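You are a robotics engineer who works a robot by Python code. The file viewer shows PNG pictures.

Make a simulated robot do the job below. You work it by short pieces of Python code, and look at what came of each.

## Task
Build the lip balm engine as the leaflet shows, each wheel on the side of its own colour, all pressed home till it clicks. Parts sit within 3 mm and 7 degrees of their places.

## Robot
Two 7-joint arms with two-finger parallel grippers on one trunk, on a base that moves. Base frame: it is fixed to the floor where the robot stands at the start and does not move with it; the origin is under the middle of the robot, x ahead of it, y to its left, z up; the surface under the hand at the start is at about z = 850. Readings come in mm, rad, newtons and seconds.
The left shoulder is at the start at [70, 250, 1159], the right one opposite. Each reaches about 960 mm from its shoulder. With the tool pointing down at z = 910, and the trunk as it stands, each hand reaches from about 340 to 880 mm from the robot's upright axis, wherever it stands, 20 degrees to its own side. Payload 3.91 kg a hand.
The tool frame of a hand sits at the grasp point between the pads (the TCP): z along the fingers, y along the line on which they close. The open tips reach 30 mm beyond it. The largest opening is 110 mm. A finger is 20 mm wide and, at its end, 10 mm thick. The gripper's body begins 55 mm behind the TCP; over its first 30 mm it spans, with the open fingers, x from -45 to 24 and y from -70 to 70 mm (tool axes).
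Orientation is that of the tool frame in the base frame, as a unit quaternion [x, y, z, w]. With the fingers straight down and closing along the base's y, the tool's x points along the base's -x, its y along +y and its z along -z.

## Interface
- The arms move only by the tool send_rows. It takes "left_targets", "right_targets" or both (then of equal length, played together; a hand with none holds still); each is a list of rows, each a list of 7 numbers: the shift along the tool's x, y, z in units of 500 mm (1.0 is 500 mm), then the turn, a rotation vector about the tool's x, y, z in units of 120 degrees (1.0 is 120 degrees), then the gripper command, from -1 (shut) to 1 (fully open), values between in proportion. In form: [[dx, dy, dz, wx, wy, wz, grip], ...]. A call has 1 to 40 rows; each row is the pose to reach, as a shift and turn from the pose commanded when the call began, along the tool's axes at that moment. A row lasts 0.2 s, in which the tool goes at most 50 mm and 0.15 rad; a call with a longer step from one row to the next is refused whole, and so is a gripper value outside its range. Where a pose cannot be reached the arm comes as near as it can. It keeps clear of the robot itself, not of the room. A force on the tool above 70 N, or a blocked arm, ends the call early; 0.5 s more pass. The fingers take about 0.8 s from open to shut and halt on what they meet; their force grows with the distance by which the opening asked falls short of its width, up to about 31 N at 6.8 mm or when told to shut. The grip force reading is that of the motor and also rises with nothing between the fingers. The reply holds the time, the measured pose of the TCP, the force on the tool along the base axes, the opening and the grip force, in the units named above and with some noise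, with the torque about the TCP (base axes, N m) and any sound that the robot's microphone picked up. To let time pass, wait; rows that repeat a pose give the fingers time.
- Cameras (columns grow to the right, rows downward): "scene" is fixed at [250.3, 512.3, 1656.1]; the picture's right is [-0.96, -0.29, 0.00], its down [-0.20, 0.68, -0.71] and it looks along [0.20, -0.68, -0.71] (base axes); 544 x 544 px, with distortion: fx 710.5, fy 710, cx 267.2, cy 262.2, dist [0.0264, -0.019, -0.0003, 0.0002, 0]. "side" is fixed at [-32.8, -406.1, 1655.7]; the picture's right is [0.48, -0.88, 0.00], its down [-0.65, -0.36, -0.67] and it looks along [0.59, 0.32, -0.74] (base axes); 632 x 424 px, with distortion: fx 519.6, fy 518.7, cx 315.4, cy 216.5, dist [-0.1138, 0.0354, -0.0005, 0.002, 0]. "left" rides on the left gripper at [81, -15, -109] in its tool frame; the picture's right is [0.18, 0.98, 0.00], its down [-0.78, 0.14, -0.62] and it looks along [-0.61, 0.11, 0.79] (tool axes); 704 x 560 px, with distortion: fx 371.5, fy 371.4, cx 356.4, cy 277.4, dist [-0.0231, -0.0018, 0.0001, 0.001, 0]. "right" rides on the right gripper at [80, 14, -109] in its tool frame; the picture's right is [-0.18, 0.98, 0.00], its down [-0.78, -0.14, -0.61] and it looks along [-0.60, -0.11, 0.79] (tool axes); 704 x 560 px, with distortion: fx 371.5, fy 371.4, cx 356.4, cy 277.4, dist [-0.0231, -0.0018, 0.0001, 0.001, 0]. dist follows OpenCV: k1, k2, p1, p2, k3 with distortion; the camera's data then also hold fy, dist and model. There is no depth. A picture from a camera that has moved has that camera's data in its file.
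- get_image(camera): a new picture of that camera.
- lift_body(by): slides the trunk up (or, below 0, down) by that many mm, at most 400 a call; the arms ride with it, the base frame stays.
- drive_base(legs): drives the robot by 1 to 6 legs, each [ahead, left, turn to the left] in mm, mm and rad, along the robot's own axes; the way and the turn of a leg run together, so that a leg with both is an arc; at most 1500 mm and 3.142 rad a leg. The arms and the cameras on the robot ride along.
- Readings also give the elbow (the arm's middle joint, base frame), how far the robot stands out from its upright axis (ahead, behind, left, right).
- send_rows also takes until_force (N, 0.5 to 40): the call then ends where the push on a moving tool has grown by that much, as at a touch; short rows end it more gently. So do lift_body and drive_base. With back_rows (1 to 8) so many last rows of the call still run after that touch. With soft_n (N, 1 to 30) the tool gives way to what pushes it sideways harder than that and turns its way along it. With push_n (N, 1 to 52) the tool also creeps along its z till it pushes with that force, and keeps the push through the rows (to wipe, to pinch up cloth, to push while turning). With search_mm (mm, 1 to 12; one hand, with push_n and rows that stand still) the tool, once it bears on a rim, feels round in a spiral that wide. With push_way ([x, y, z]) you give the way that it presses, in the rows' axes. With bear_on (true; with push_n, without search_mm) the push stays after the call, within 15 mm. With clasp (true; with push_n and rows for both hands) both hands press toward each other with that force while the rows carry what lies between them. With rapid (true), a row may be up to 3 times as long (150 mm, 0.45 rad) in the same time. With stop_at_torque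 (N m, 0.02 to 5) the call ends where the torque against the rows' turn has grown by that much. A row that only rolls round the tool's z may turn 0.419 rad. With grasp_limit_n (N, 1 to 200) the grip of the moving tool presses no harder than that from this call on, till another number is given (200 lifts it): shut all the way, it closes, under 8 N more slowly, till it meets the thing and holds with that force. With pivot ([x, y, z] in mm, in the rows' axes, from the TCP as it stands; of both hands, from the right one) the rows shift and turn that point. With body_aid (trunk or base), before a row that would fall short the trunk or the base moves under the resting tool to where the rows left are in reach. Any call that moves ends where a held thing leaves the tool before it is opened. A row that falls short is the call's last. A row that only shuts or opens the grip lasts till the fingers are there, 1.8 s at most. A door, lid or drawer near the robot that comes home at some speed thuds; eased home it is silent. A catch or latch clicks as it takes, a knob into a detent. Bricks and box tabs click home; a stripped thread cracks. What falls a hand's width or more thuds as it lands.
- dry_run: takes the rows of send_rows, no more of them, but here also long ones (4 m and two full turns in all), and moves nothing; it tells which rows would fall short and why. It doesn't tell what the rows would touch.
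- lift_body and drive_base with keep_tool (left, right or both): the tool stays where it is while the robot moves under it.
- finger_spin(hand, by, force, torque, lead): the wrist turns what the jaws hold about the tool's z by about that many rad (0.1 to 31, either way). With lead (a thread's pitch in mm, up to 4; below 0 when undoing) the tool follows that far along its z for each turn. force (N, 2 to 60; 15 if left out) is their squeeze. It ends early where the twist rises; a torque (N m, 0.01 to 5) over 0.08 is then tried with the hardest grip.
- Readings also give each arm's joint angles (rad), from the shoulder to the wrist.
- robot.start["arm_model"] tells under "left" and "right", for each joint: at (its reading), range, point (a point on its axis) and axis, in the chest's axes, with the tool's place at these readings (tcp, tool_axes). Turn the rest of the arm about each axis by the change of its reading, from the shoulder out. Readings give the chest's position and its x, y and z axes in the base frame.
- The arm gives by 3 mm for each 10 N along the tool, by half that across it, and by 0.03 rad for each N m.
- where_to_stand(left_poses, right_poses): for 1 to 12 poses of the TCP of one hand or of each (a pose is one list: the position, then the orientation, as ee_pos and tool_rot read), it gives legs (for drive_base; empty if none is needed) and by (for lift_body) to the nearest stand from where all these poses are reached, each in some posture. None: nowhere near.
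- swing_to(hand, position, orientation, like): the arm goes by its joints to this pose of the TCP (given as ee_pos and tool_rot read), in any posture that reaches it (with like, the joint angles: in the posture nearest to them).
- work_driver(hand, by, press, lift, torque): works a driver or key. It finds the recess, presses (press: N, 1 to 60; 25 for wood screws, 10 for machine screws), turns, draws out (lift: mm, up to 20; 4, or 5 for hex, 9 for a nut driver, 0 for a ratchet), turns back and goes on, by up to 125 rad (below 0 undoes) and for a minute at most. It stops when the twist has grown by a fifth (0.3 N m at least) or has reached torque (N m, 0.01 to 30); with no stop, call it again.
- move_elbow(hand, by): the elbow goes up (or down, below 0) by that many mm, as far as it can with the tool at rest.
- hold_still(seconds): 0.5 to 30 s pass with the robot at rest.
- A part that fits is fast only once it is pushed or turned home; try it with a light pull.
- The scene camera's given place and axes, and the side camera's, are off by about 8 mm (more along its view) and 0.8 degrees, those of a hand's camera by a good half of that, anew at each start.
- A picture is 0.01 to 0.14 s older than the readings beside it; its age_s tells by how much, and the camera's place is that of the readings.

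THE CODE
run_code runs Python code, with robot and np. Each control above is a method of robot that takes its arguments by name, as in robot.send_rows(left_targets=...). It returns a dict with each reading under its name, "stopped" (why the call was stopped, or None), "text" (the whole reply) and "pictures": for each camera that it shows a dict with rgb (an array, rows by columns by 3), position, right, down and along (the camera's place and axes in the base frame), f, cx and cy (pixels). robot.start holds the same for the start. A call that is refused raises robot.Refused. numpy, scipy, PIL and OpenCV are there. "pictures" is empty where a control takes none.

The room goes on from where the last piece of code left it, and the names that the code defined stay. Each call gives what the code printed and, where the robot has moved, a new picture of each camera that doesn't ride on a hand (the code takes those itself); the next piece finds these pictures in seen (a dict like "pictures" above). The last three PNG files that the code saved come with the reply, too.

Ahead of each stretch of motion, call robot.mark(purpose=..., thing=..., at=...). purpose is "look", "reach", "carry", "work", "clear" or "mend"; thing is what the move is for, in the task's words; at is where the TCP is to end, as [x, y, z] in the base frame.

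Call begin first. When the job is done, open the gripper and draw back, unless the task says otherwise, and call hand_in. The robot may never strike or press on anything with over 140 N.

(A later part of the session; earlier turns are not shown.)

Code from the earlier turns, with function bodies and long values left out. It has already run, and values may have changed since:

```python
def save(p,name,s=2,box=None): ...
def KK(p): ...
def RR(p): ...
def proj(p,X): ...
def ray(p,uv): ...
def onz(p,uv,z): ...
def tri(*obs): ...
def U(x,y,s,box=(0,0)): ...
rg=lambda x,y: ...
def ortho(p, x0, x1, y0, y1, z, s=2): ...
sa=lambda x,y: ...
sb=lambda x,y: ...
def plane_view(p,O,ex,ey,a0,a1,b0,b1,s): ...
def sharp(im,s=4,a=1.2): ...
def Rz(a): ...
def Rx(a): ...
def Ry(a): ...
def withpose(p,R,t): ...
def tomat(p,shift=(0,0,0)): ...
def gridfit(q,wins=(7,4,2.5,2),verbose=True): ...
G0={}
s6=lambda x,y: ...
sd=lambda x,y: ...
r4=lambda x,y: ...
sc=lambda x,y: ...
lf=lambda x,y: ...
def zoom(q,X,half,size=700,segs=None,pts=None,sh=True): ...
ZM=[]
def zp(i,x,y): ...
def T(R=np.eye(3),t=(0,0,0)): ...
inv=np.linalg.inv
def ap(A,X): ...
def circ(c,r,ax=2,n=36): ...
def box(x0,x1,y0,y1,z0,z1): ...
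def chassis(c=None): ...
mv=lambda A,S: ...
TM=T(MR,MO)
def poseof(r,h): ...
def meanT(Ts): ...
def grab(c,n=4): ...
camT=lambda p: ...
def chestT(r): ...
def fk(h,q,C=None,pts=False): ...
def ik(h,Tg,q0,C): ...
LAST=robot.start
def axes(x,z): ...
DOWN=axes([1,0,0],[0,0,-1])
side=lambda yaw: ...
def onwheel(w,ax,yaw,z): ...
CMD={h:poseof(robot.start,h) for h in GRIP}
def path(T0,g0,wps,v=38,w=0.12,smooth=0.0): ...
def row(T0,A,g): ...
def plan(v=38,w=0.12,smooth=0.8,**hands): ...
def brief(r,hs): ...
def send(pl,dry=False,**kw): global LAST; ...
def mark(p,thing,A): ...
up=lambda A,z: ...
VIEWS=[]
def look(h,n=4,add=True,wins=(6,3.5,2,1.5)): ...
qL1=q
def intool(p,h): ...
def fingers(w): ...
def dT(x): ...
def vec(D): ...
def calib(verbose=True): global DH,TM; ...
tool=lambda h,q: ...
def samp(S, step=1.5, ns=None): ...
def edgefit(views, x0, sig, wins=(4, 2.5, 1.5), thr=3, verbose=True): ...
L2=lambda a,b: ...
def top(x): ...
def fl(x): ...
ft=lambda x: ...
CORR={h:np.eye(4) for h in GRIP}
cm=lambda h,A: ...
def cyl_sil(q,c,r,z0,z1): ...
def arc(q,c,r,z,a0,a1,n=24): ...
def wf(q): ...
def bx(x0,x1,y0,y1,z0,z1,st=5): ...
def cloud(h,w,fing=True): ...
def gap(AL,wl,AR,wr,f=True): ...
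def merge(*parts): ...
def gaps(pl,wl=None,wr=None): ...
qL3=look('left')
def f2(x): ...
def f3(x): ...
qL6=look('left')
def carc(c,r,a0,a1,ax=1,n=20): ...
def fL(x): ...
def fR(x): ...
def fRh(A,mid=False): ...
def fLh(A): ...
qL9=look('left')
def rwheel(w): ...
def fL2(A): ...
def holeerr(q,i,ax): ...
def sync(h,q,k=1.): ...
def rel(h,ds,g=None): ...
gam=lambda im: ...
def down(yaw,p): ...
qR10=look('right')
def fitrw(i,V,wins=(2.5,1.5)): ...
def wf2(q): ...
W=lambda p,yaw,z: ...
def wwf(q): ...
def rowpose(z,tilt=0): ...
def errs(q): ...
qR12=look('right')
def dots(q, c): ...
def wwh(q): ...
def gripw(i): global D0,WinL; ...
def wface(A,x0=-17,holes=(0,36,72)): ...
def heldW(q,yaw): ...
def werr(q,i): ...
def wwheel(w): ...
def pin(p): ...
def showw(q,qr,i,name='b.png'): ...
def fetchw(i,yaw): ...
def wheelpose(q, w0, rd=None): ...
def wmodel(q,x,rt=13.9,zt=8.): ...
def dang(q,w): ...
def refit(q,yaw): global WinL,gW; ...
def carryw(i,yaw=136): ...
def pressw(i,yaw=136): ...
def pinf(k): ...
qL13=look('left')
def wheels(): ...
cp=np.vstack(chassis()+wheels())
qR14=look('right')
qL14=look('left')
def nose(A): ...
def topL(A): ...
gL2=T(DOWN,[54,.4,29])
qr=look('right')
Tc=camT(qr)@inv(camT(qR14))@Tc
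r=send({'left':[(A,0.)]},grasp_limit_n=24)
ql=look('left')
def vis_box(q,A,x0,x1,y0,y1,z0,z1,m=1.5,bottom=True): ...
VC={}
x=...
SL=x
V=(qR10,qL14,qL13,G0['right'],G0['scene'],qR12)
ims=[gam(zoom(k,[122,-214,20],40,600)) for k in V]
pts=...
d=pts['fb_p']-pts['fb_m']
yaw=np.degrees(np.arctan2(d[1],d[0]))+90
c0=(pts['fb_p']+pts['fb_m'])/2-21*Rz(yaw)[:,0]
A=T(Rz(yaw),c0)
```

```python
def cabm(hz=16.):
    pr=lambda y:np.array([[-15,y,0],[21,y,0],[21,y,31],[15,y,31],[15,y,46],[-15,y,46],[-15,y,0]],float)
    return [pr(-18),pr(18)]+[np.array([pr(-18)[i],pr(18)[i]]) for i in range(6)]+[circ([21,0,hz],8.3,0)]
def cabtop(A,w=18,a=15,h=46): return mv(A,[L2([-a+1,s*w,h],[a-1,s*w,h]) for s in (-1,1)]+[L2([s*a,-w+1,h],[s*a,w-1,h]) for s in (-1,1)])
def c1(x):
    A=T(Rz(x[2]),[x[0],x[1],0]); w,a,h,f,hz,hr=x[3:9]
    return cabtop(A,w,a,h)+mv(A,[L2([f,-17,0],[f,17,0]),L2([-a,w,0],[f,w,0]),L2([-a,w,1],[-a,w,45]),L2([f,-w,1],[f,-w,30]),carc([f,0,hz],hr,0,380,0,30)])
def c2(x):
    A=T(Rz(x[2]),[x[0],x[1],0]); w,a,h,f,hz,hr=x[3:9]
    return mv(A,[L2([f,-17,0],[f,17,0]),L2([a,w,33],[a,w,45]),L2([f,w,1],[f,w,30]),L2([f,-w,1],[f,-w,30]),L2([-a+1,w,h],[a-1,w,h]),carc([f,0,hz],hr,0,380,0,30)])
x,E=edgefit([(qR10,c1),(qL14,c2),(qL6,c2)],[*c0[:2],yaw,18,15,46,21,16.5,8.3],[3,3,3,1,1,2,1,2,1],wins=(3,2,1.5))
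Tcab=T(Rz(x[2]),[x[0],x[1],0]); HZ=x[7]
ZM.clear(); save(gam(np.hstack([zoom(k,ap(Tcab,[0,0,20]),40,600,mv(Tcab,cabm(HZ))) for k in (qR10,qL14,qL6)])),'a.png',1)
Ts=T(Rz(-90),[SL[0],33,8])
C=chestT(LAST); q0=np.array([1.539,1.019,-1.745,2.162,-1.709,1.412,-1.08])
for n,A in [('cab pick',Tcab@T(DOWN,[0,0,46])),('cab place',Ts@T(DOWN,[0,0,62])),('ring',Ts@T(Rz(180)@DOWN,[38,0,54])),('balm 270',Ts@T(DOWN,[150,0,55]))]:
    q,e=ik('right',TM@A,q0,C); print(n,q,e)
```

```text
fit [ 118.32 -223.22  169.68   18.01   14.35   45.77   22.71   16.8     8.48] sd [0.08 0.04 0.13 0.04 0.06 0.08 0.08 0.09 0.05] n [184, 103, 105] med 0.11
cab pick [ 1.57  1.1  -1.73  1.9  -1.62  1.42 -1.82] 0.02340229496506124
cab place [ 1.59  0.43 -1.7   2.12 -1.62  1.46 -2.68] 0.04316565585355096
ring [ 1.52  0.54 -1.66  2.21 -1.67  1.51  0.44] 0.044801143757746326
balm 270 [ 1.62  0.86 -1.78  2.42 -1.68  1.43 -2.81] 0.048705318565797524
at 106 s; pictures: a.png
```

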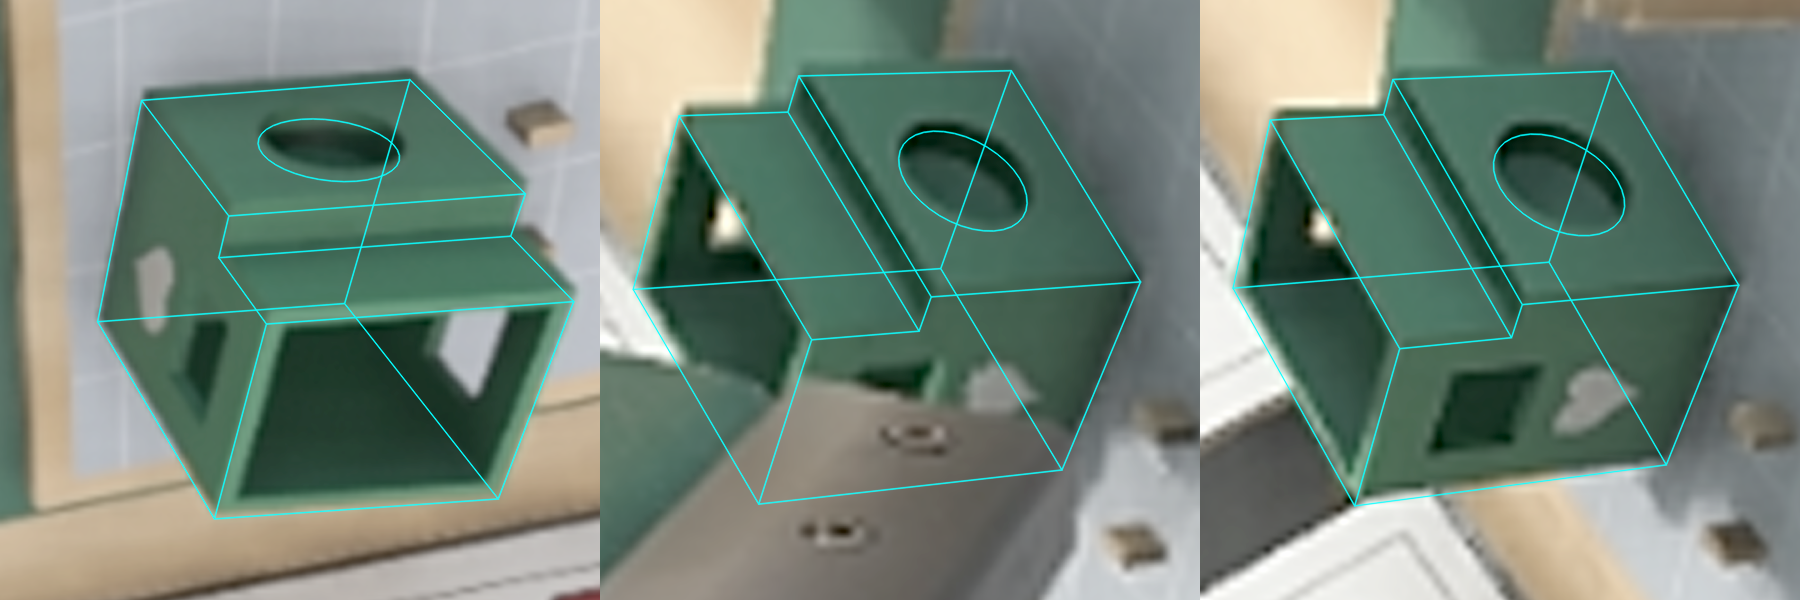

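```python
Tcab=Tcab@T(t=[.7,0,0]); gCab=T(DOWN,[1,0,43])
mark('clear','chassis with wheels',CMD['right']@T(t=[0,0,-65]))
r=send({'right':[(CMD['right'],38.)]}); brief(r,['left'])
qr=look('right'); ql=look('left'); sync('left',ql); sync('right',qr)
def topL2(A): return mv(A,[L2([104,-17,1],[104,17,1]),L2([90,-17,16],[90,17,16])]+[L2([91,s*18.2,15.2],[103,s*18.2,3]) for s in (-1,1)]+[L2([50,s*18.2,16],[58,s*18.2,16]) for s in (-1,1)])
x,E=edgefit([(qr,lambda x:nose(Tc@dT(x))[:1]),(ql,lambda x:topL2(Tc@dT(x)))],[0]*6,[2,2,1,.3,.5,1],wins=(4,2,1.5)); Tc=Tc@dT(x)
gLa=inv(Tc)@tool('left',ql); print(vec(inv(gL2)@gLa))
pR=plan(v=26,smooth=.4,right=[(CMD['right']@T(t=[0,0,-68]),None),(cm('right',up(Tcab@gCab,70)),50),(cm('right',up(Tcab@gCab,42)),None)])
pL=plan(v=25,w=.11,left=[(cm('left',up(Ts,55)@gLa),None),(cm('left',up(Ts,16)@gLa),None)])
pl=merge((pR,0),(pL,5)); gaps(pl,53); send(pl,dry=True)
Cs=[ap(inv(TM)@a@inv(CORR['left'])@inv(gLa),cp) for a,g in pl['left']]; print([round(c[:,2].min()) for c in Cs])
print([ap(inv(TM)@a@inv(CORR['right']),[0,0,30]).round().tolist() for a,g in pl['right']])
```

```text
t 106.2 stopped: None {'left_mean force': [0.31, -0.76, -0.26], 'right_mean force': [-0.67, 0.72, -0.28], "right joints allow a turn about the tool's z of": [6.109, -0.873]}
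  right mat [-11.6   28.79 125.09] F [0.1, 0.3, 0.5] Tq [0.03, 0.04, -0.01] w 38.6 gf 0.1 err [-0.11 -1.82 -4.22] [ 0.07 -0.07 -0.31]
t 106.2 stopped: None {'left_mean force': [0.31, -0.76, -0.26], 'right_mean force': [-0.67, 0.72, -0.28], "right joints allow a turn about the tool's z of": [6.109, -0.873]}
  left mat [-51.54  37.74 133.99] F [-0.2, -0.8, -1.3] Tq [-0.03, -0.03, 0.0] w 52.6 gf 20.8 err [1.44 0.42 0.12] [-0.06  0.43 -0.26]
grid n 399 med px 0.057 inl 0.96 [-68.97 -66.29 213.89]
right vs predicted [ 1.19  0.23 -0.11] [ 0.07  0.09 -0.05]
grid n 532 med px 0.051 inl 0.97 [-148.32   80.21  218.67]
left vs predicted [0.25 0.87 0.04] [-0.06  0.05  0.03]
left corr [ 1.19 -0.66  0.79 -0.08 -0.5   0.12]
right corr [ 0.26  3.41 -1.75  0.17  0.25  0.06]
fit [ 0.71 -1.68 -4.66  0.08 -3.04  0.48] sd [0.05 0.15 0.39 0.17 0.22 0.09] n [3, 67] med 0.11
[ 0.69 -0.35 -1.67  0.39 -2.89  0.49]
gaps [12, 13, 15, 22, 37, 52, 72, 93, 116, 133, 135, 137, 142, 139, 129, 115, 101, 88, 76, 76, 76]
every row is in reach
[87, 87, 87, 87, 87, 84, 79, 75, 71, 67, 64, 61, 59, 57, 56, 55, 55, 55, 49, 28, 16]
[[-15.0, 42.0, 113.0], [-10.0, 25.0, 130.0], [-4.0, 9.0, 147.0], [6.0, -11.0, 147.0], [18.0, -33.0, 140.0], [30.0, -56.0, 132.0], [42.0, -78.0, 125.0], [54.0, -101.0, 118.0], [66.0, -124.0, 111.0], [78.0, -146.0, 104.0], [90.0, -169.0, 98.0], [101.0, -192.0, 91.0], [113.0, -215.0, 85.0], [117.0, -223.0, 67.0], [117.0, -223.0, 55.0], [117.0, -223.0, 55.0], [117.0, -223.0, 55.0], [117.0, -223.0, 55.0], [117.0, -223.0, 55.0], [117.0, -223.0, 55.0], [117.0, -223.0, 55.0]]
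at 108 s; pictures: scene, side
```

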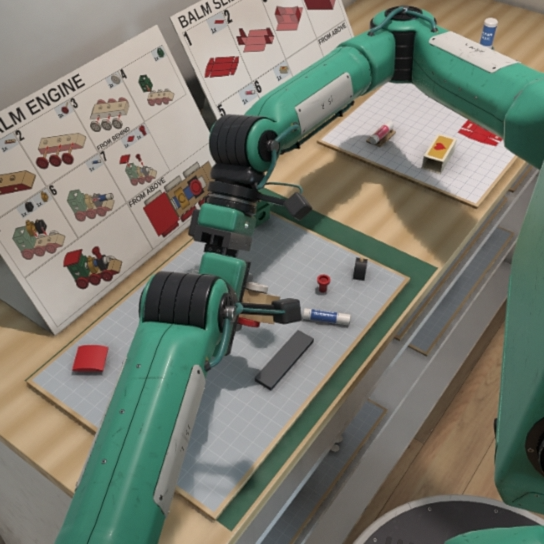

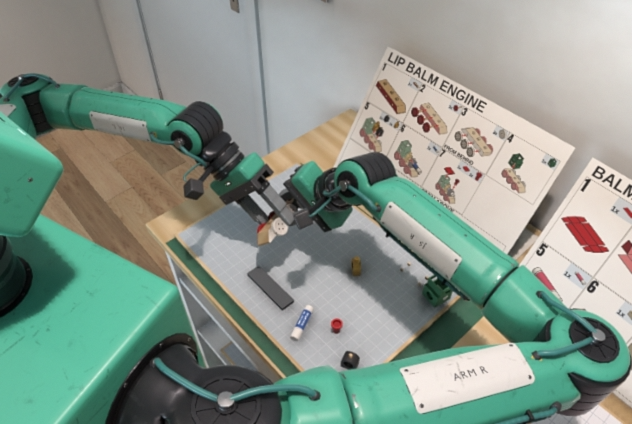

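```python
Rv=[v for h,v in VIEWS if h=='right']; Lv=[v for h,v in VIEWS if h=='left']
ZM.clear(); save(np.hstack([zoom(k,ap(Tc,[50,0,10]),68,900,mv(Tc,chassis())) for k in (qr,ql)]),'b.png',1)
save(gam(np.hstack([zoom(k,ap(Tc,[40,10,10]),68,900) for k in Rv[-2:]])),'a.png',1)
```

```text
at 108 s; pictures: b.png, a.png
```

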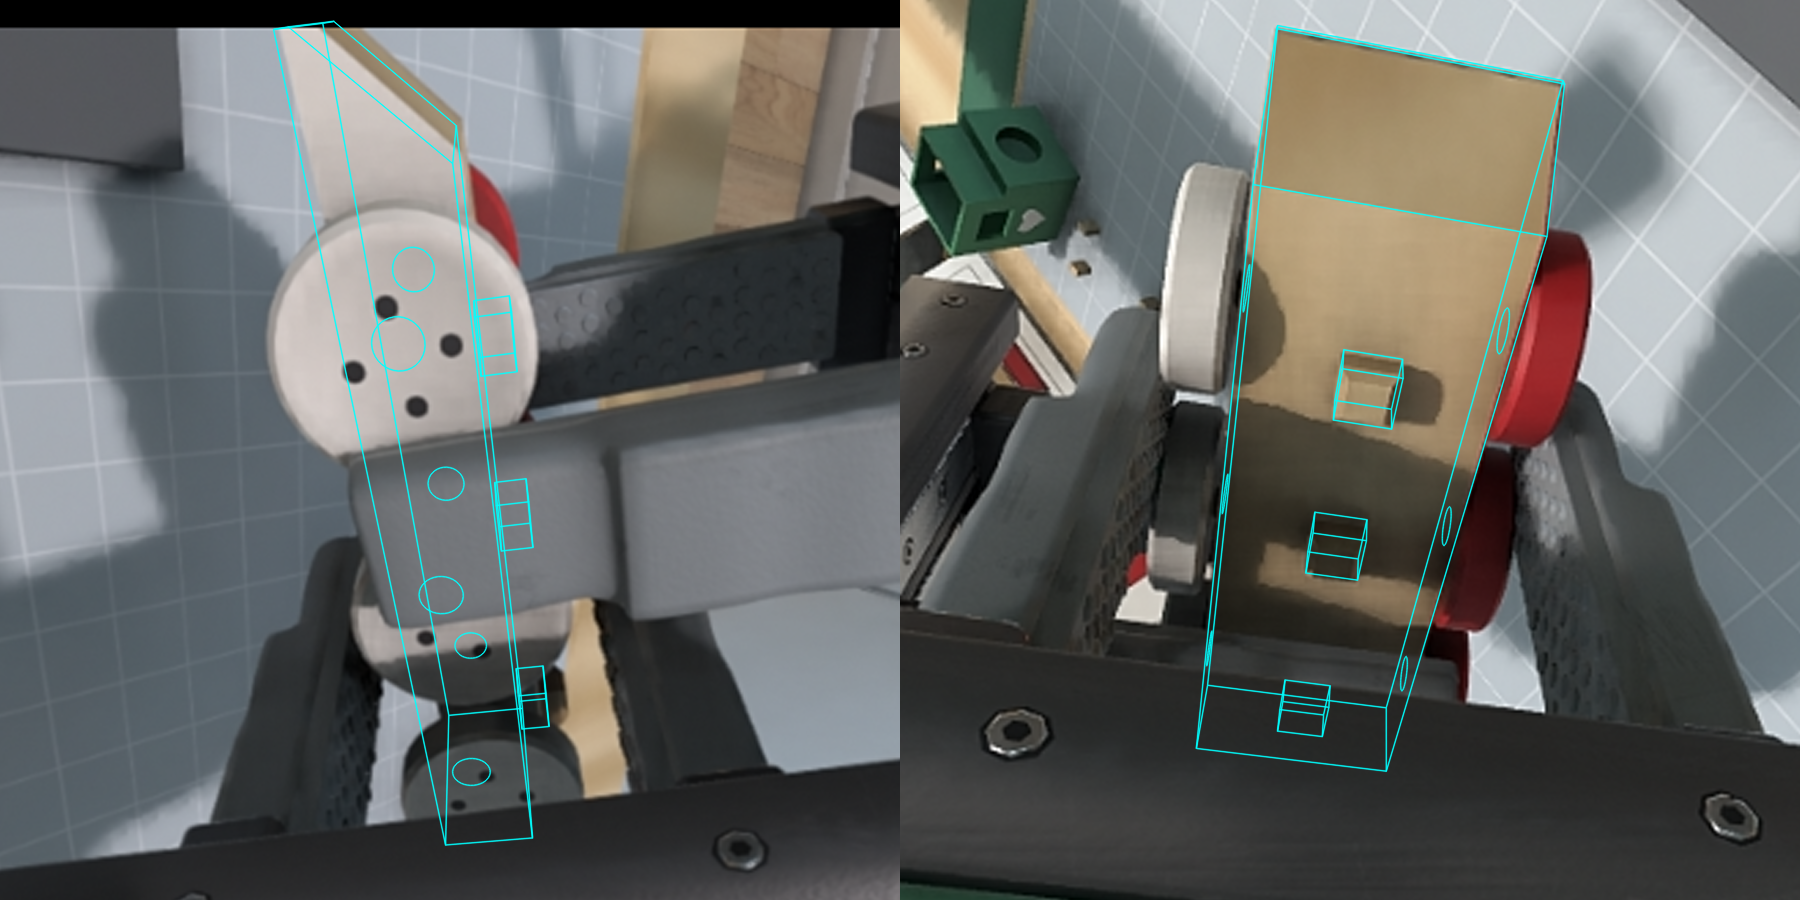

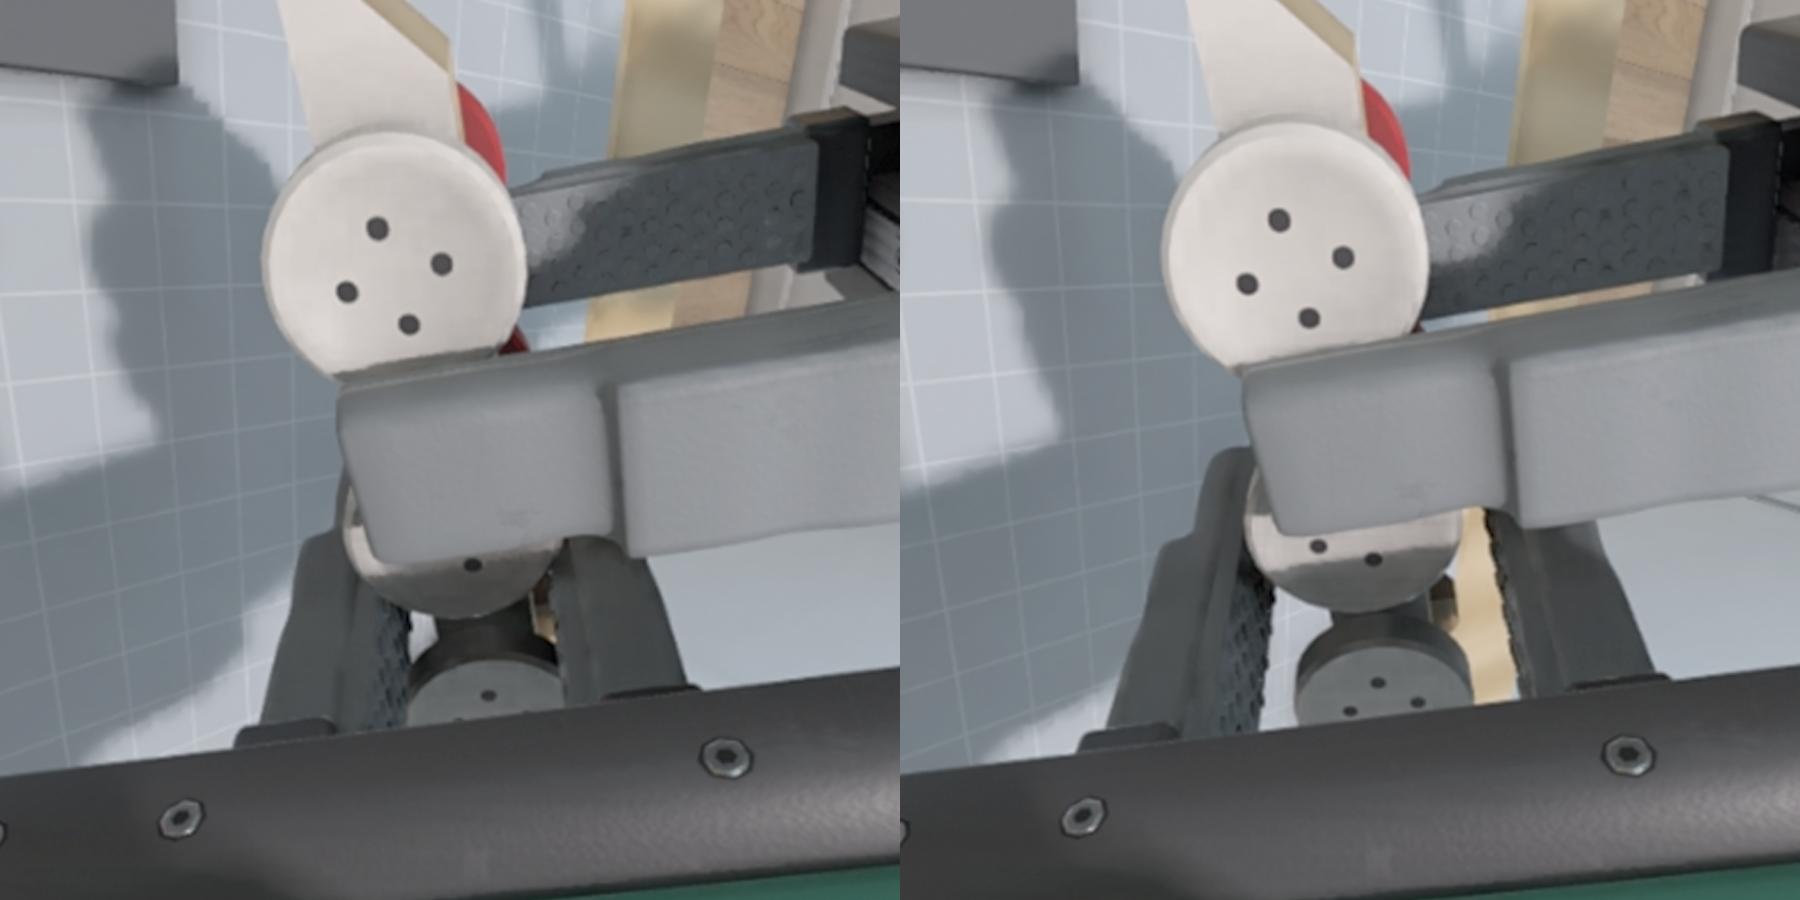

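```python
gLa=T(DOWN,[53.5,.4,29])
pL=plan(v=25,w=.11,left=[(cm('left',up(Ts,55)@gLa),None),(cm('left',up(Ts,14)@gLa),None)])
pl=merge((pR,0),(pL,5))
mark('carry','chassis with wheels',cm('left',Ts@gLa)); r=send(pl)
qL15=look('left'); qR15=look('right'); S1=look('scene');S2=look('side'); sync('left',qL15); sync('right',qR15)
Tc=tool('left',qL15)@inv(gLa); print(vec(inv(Ts)@Tc))
slab=box(SL[0]-14,SL[0]+14,SL[1]-52,SL[1]+52,0,8)
ZM.clear(); save(np.hstack([zoom(k,ap(Tc,[50,0,0]),75,620,mv(Tc,chassis())+slab) for k in (qL15,S1,S2)]),'b.png',1)
save(qR15,'a.png',2)
```

```text
t 112.7 stopped: None {"left joints allow a turn about the tool's z of": [2.793, -3.142], "right joints allow a turn about the tool's z of": [4.712, -1.047]}
  right mat [ 117.2  -221.44   83.19] F [-0.8, 0.6, 0.6] Tq [0.04, 0.01, 0.01] w 48.7 gf 0.0 err [-0.45 -1.87 -3.55] [ 0.25  0.11 -0.25]
  left mat [-98.69 -21.06  50.19] F [-0.9, -0.2, -0.3] Tq [0.0, 0.01, 0.04] w 52.6 gf 21.3 err [ 0.23  0.58 -0.02] [ 0.2   0.31 -0.53]
grid n 299 med px 0.049 inl 0.89 [-87.49 -99.25 160.32]
left vs predicted [ 0.34 -0.29  1.56] [ 0.15 -0.04  0.05]
grid n 191 med px 0.031 inl 0.99 [  37.23 -193.37  196.12]
right vs predicted [ 0.64  0.5  -0.17] [0.   0.03 0.03]
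left corr [ 0.33 -0.3   0.44  0.39  0.02 -0.52]
right corr [ 0.93  1.54 -4.82  0.12 -0.11 -0.17]
[ 0.6   0.73 14.15 -0.47  0.52 -0.63]
at 114 s; pictures: scene, side, b.png, a.png
```

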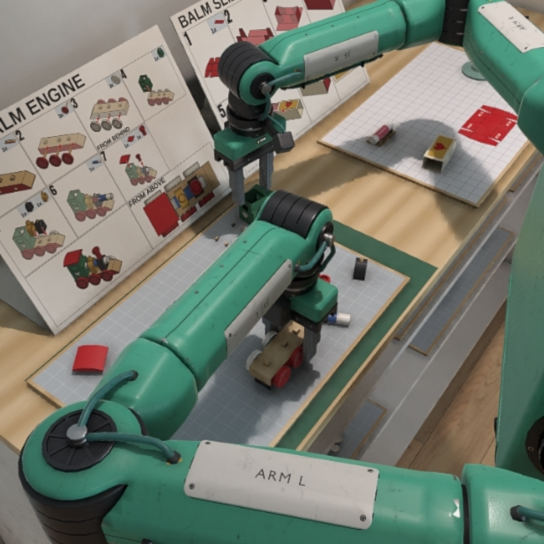

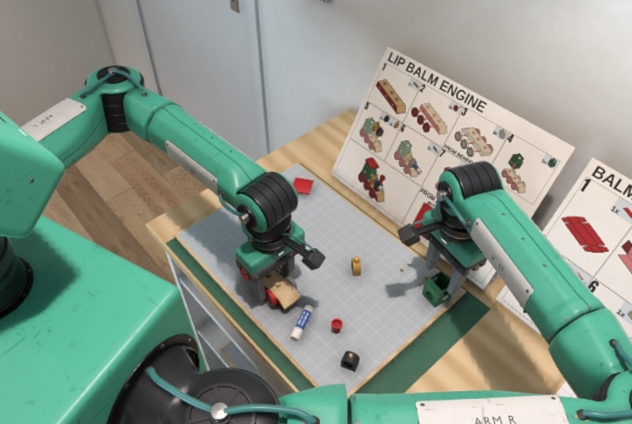

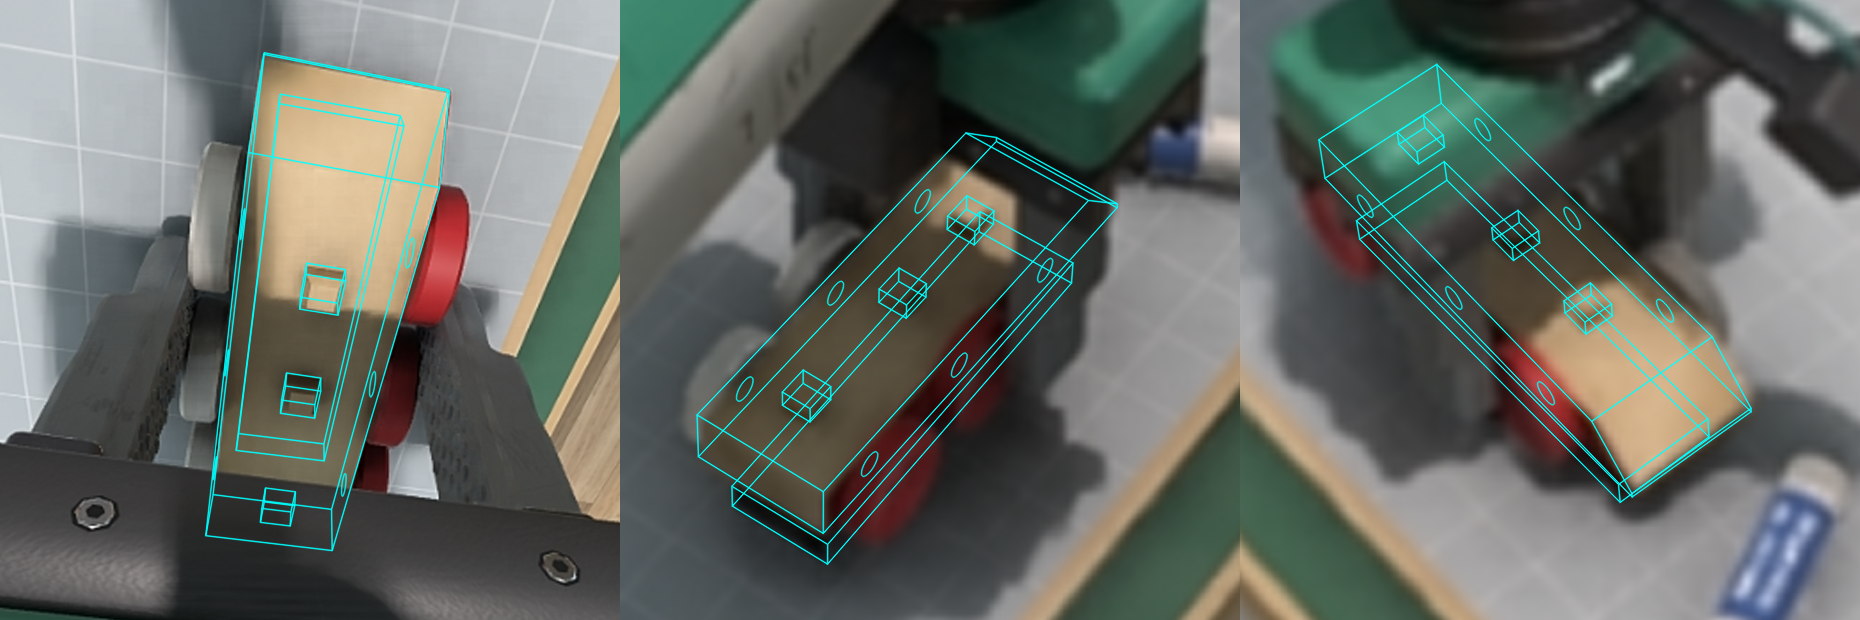

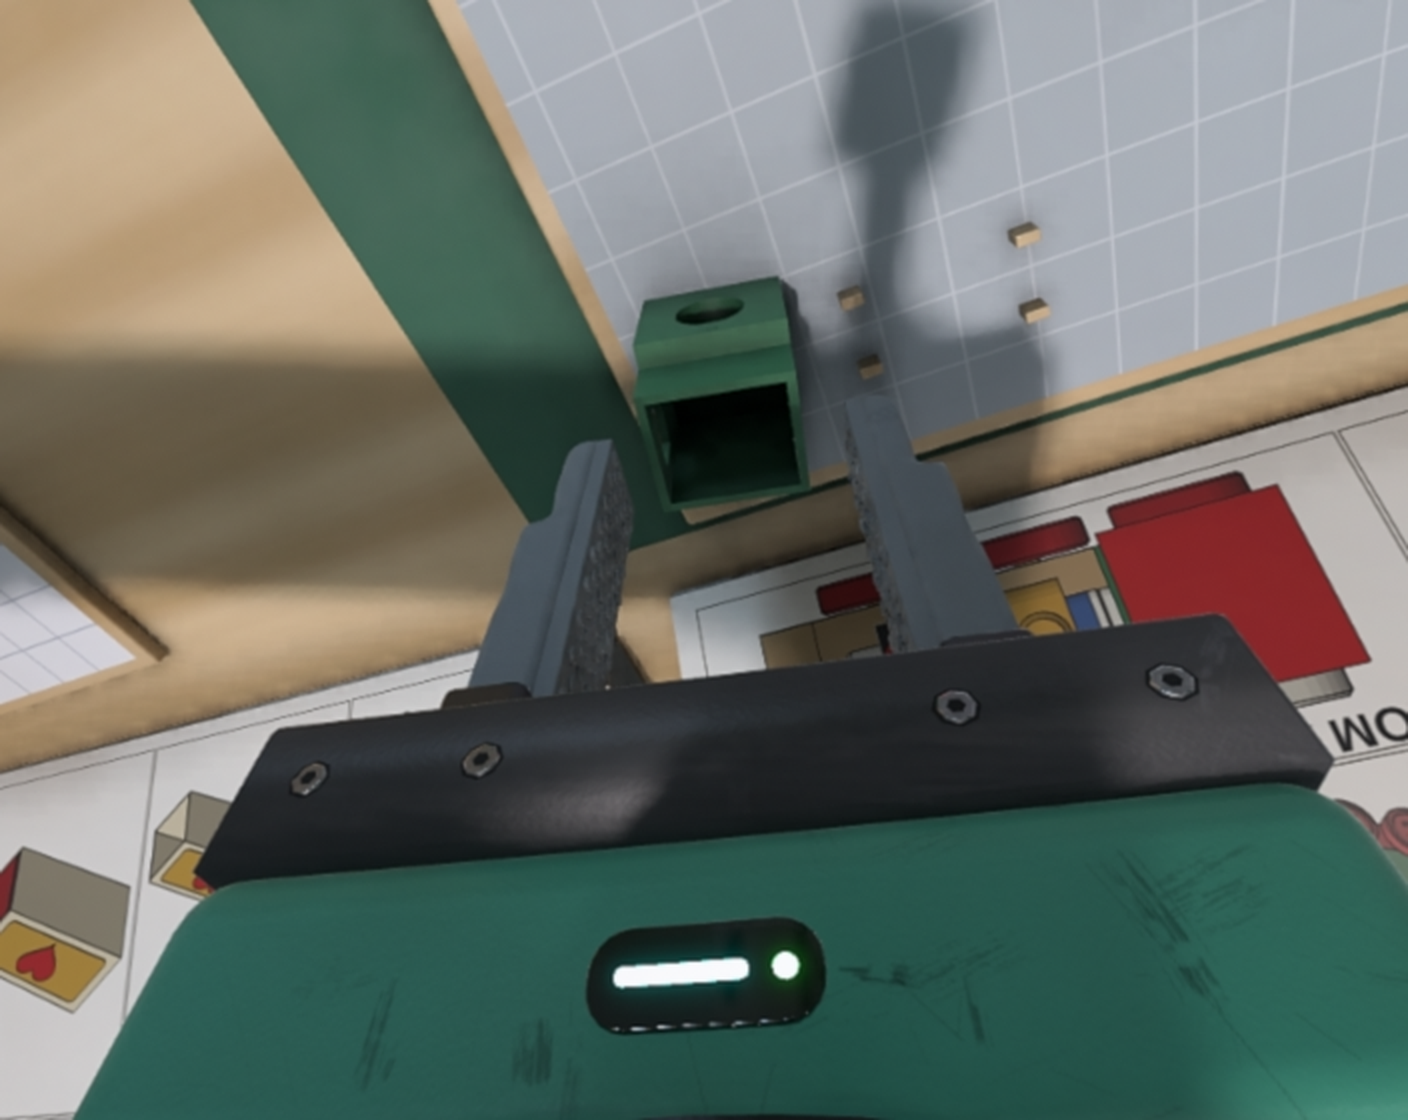

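```python
r=send({'left':[(cm('left',up(Ts,z)@gLa),0.) for z in (10,6,3,1,0,-1)]},until_force=3)
q=look('left'); print(vec(inv(Ts)@tool('left',q)@inv(gLa)))
mark('clear','chassis with wheels',up(CMD['left'],60))
r=send({'left':[(CMD['left'],64.)]})
qL16=look('left'); sync('left',qL16)
# leaflet plane in the mat frame
ZM.clear()
a=tri((qL1,U(68,229,2)),(qR15,U(1371,660,2))); b=tri((qL1,U(307,209,2)),(qR15,U(1279,485,2))); print(a,b)
ey=a[0]-b[0]; ey[1]=0; ey/=np.linalg.norm(ey); print(ey)
ims=[plane_view(k,b[0],np.array([0,-1.,0]),ey,-10,165,-15,65,10) for k in (qR15,qL1)]; save(np.vstack(ims),'a.png',1)
def c3(x,far=False):
    A=T(Rz(x[2]),[x[0],x[1],0]); w,a,h,f,hz,hr,t=x[3:10]
    return mv(A,[L2([f,-17,0],[f,17,0]),L2([-a,-17,h],[-a,17,h]),L2([-a+1,-w,h],[a-1,-w,h]),L2([f,w,1],[f,w,30]),L2([f,-w,1],[f,-w,30]),carc([f,0,hz],hr,0,380,0,30)])+cabtop(A,w-t,a-t,h)
x,E=edgefit([(qR10,c3),(qR15,c3),(qL14,c2),(qL6,c2)],[*Tcab[:2,3],169.7,18,15,46,22,16.8,8.4,2],[3,3,3,1,1,2,1,2,1,1],wins=(2,1.5))
Tcab=T(Rz(x[2]),[x[0],x[1],0]); CB=x.copy()
def cabm(hz=17.,f=22,a=15):
    pr=lambda y:np.array([[-a,y,0],[f,y,0],[f,y,31],[a,y,31],[a,y,46],[-a,y,46],[-a,y,0]],float)
    return [pr(-18),pr(18)]+[np.array([pr(-18)[i],pr(18)[i]]) for i in range(6)]+[circ([f,0,hz],8.4,0)]
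save(gam(np.hstack([zoom(k,ap(Tcab,[0,0,20]),40,800,mv(Tcab,cabm()),e) for k,e in zip((qR10,qR15),E)])),'b.png',1)
```

```text
t 117.9 stopped: None {"left joints allow a turn about the tool's z of": [2.793, -3.142]}
  left mat [-99.14 -20.69  35.79] F [-0.2, 0.9, 0.8] Tq [-0.02, -0.01, 0.02] w 52.6 gf 20.5 err [-0.01  0.15  0.24] [ 0.08  0.46 -0.34]
grid n 267 med px 0.048 inl 0.90 [-87.37 -97.2  147.17]
left vs predicted [ 0.24 -1.26  0.01] [ 0.11 -0.02  0.05]
[ 0.12  0.06 -0.42 -0.1  -0.07  0.11]
t 118.8 stopped: None {'left_mean force': [-0.19, 0.3, -0.03], 'right_mean force': [-0.22, -0.1, 0.24], "left joints allow a turn about the tool's z of": [2.793, -3.142]}
  left mat [-99.55 -18.61  36.09] F [-0.6, -0.3, 0.2] Tq [-0.01, -0.01, 0.01] w 63.5 gf 0.0 err [0.29 2.25 0.54] [ 0.15  0.36 -0.34]
grid n 263 med px 0.054 inl 0.88 [-88.05 -96.99 146.89]
left vs predicted [-0.69  0.56 -0.36] [0.01 0.03 0.  ]
left corr [ 0.82 -0.57  1.04  0.38  0.14 -0.4 ]
(array([230.36, -83.64,  59.6 ]), array([0.15, 0.15])) (array([202.86, -83.67,  14.31]), array([0.03, 0.03]))
[0.52 0.   0.85]
fit [ 117.12 -223.06  169.45   18.     15.51   45.94   21.54   16.77    8.47    2.18] sd [0.04 0.02 0.07 0.02 0.04 0.06 0.05 0.08 0.04 0.03] n [189, 193, 112, 115] med 0.10
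at 119 s; pictures: scene, side, a.png, b.png
```

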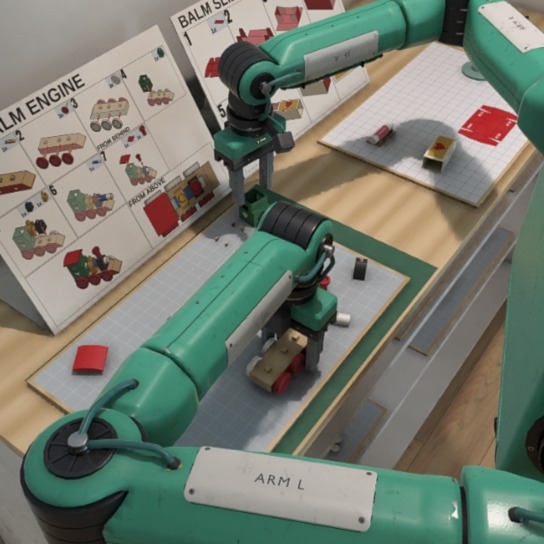

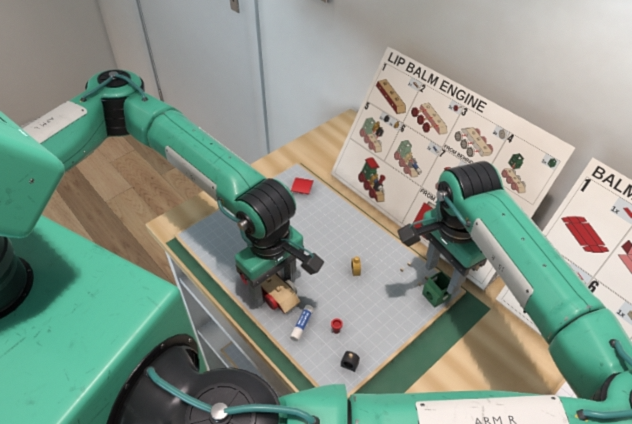

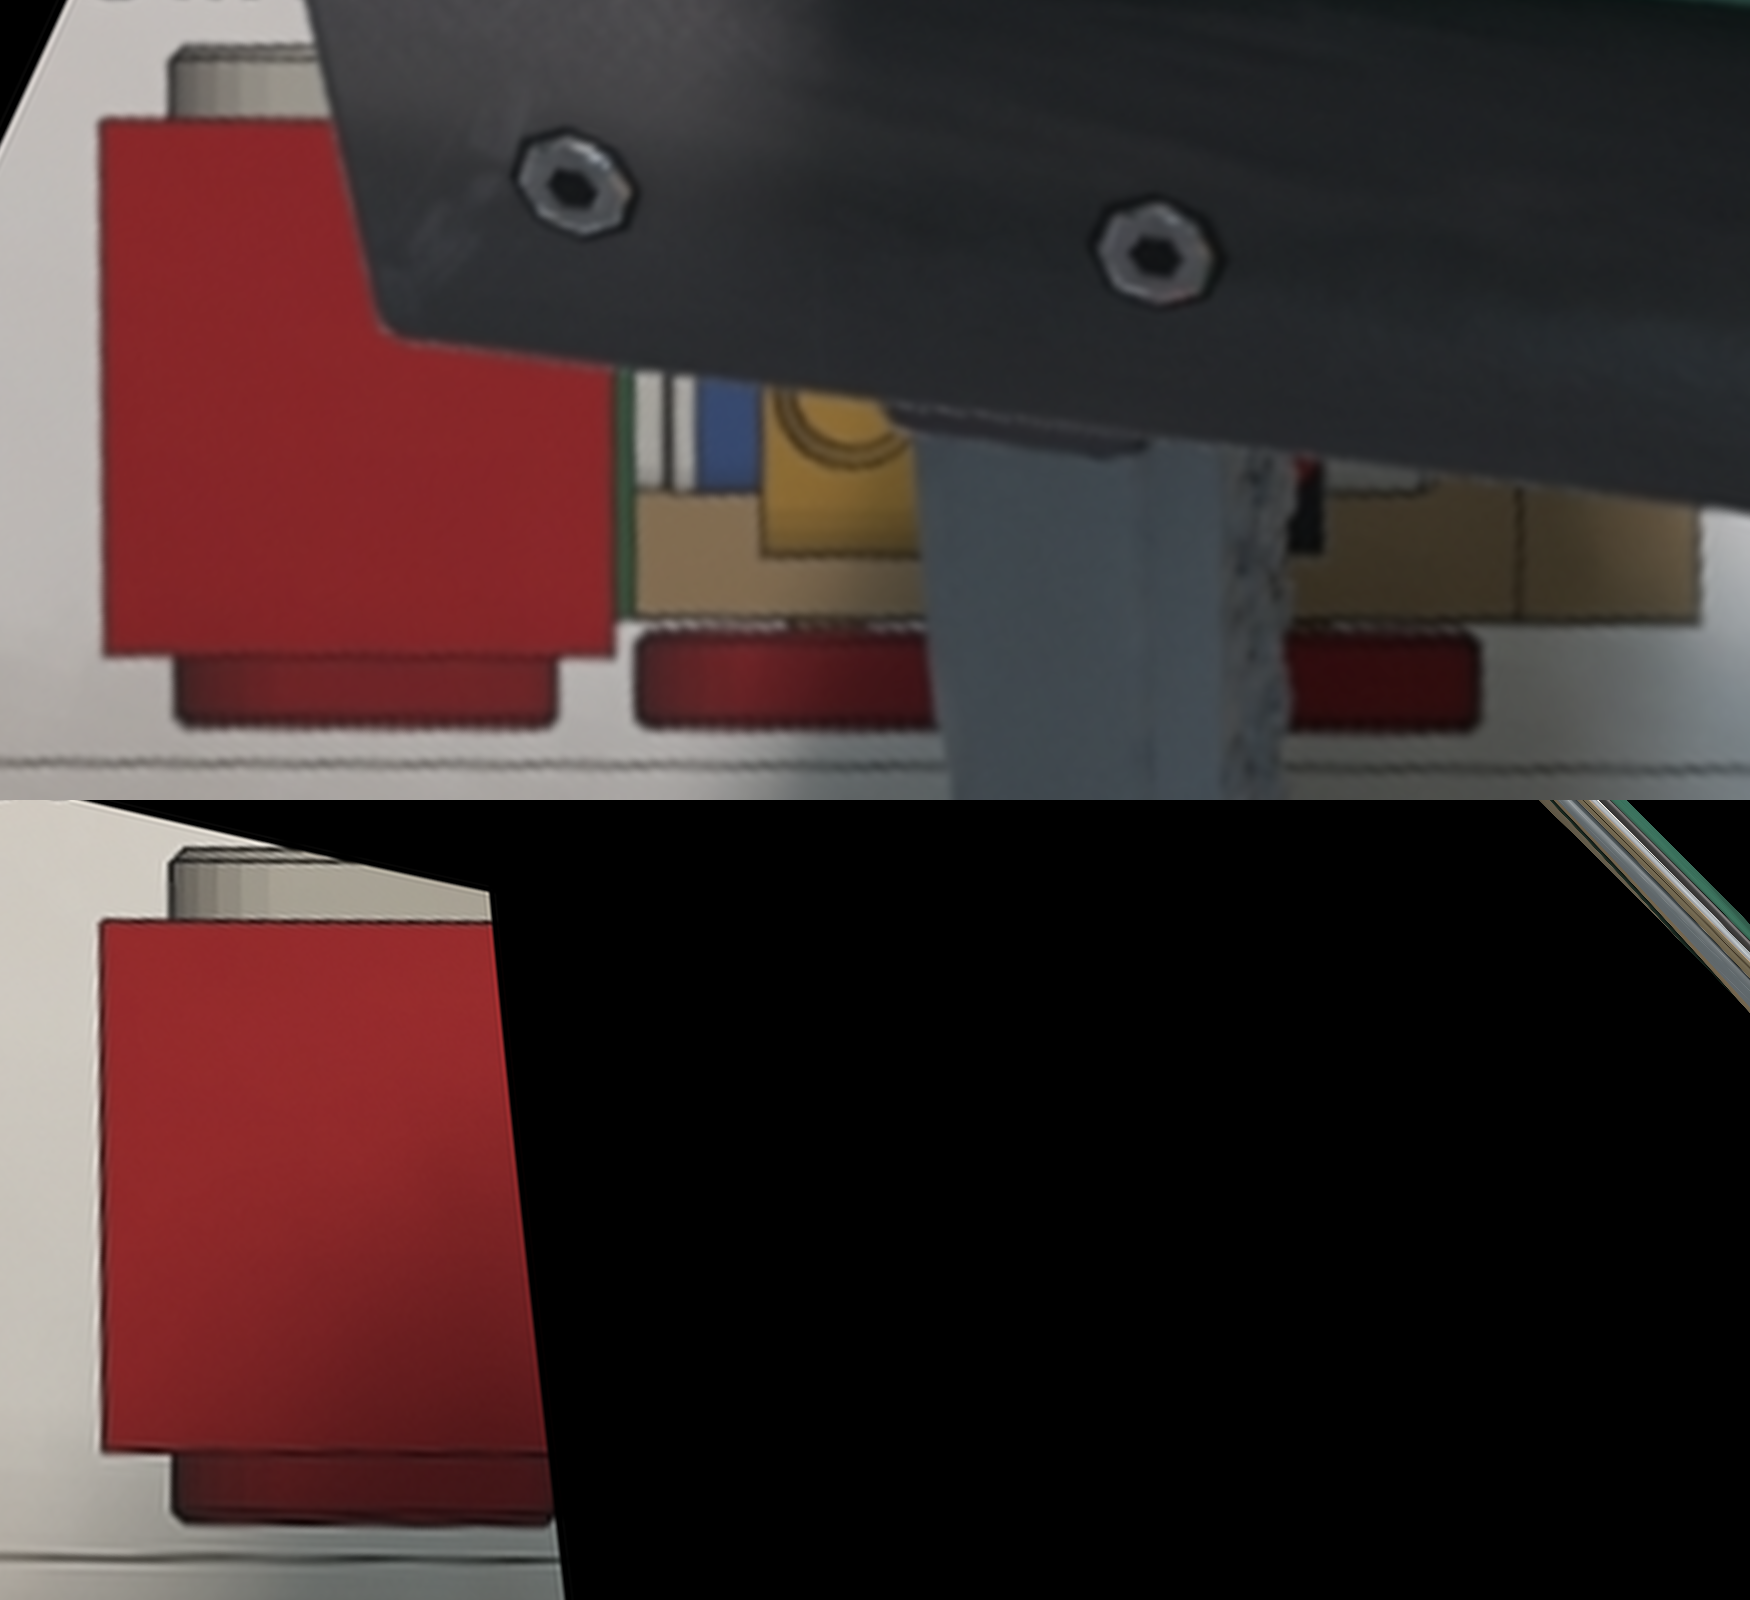

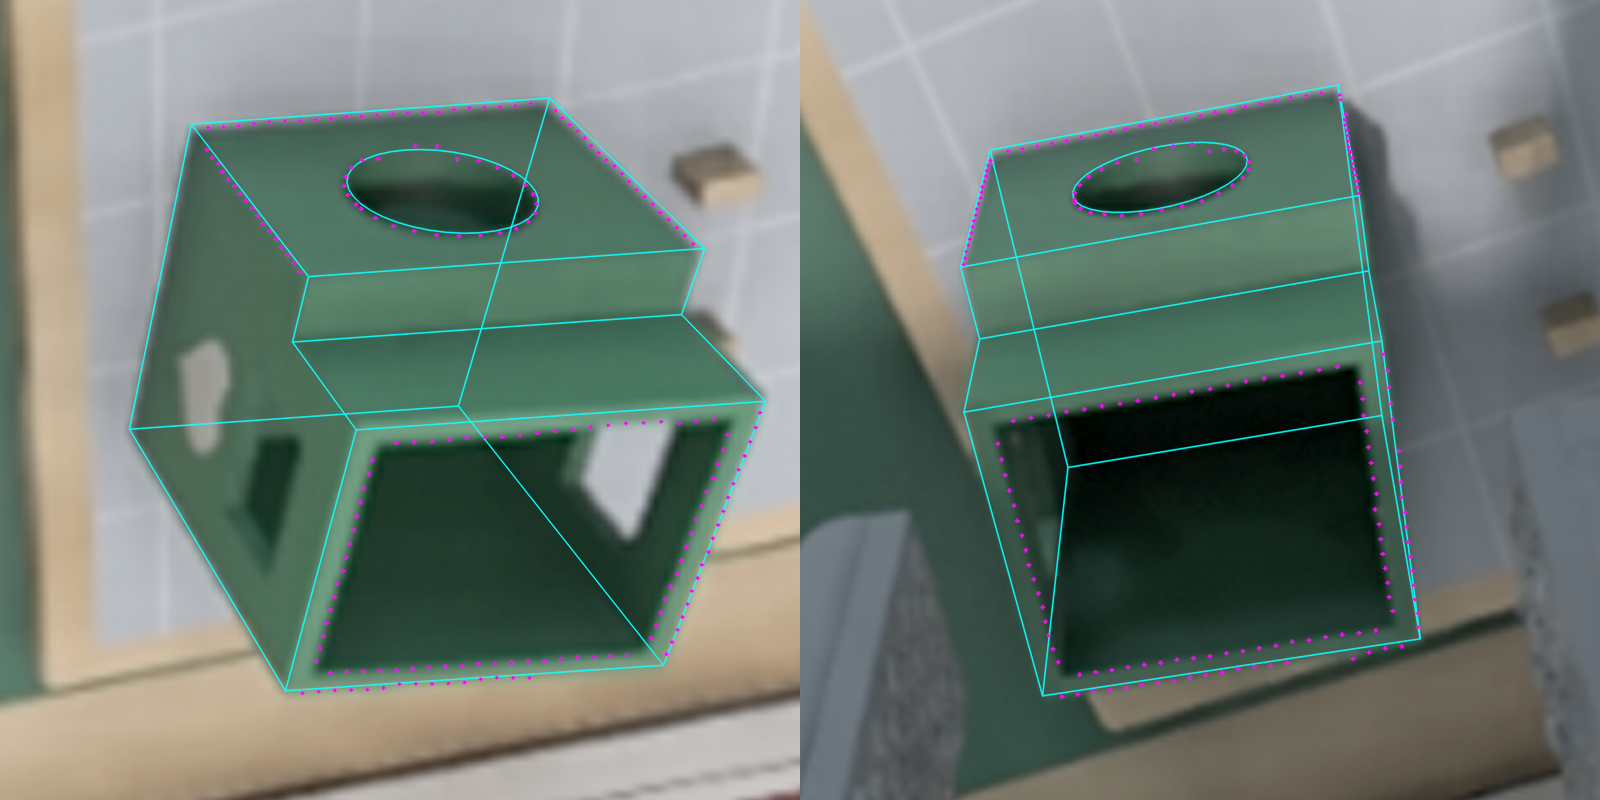

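```python
def cabm(hz=16.9,f=21.5,a=15.5):
    pr=lambda y:np.array([[-a,y,0],[f,y,0],[f,y,31],[a,y,31],[a,y,46],[-a,y,46],[-a,y,0]],float)
    return [pr(-18),pr(18)]+[np.array([pr(-18)[i],pr(18)[i]]) for i in range(6)]+[circ([f,0,hz],8.4,0)]
gCab=T(DOWN,[.5,0,42])
pl=merge((plan(v=20,left=[(up(CMD['left'],45),None)]),0),(plan(v=14,right=[(cm('right',Tcab@gCab),46)]),0))
mark('reach','cab',pl['right'][-1][0]); r=send(pl)
qL17=look('left'); qr=look('right'); d=vec(inv(Tcab@gCab)@tool('right',qr)); print(d); S1=look('scene');S2=look('side')
def pegs(A,px,h=5.,b=4.,t=3.): return mv(A,sum([[L2([p+b,-3,16],[p+b,3,16])] for p in px],[]))
def chtop(A): return mv(A,[L2([104,-17,0],[104,17,0]),L2([-18,-17,16],[-18,17,16])]+[L2([a,s*18.2,16],[b,s*18.2,16]) for s in (-1,1) for a,b in [(14,22),(50,58),(85,90)]]+[L2([91,s*18.2,15.2],[103,s*18.2,3]) for s in (-1,1)])
P2=lambda x:T(Rz(x[2]),[x[0],x[1],8])
x,E=edgefit([(qL17,lambda x:chtop(P2(x))+pegs(P2(x),[0,38,66])),(qL16,lambda x:topL2(P2(x)))],[SL[0],33,-90],[3,3,3],wins=(3,1.5)); Tc=P2(x)
ZM.clear(); save(np.hstack([zoom(qL17,ap(Tc,[45,0,16]),65,900,mv(Tc,chassis()),E[0]),zoom(qL17,ap(Tc,[33,0,16]),42,900)]),'b.png',1)
```

```text
t 120.0 stopped: None {"left joints allow a turn about the tool's z of": [2.793, -3.142], "right joints allow a turn about the tool's z of": [4.712, -1.047]}
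  left mat [-99.   -21.06  81.69] F [0.3, -0.1, -0.3] Tq [0.0, 0.0, 0.01] w 63.5 gf 0.1 err [-0.01 -0.25  1.14] [ 0.15  0.36 -0.34]
  right mat [ 117.91 -223.74   40.99] F [0.3, 0.4, -1.0] Tq [0.02, -0.01, -0.03] w 45.9 gf 0.2 err [ 0.98 -2.95 -5.83] [ 0.52  0.06 -0.24]
grid n 470 med px 0.063 inl 0.93 [-87.72 -98.09 192.7 ]
left vs predicted [-0.11 -0.34  1.04] [ 0.05 -0.   -0.  ]
grid n 160 med px 0.035 inl 1.00 [  35.66 -196.16  156.45]
right vs predicted [0.5  0.36 0.29] [-0.01 -0.06 -0.02]
[-0.09 -0.36 -0.54 -0.32  0.12 -0.03]
fit [-100.11   33.18  -89.46] sd [0.08 0.03 0.06] n [102, 74] med 0.30
at 120 s; pictures: scene, side, b.png
```

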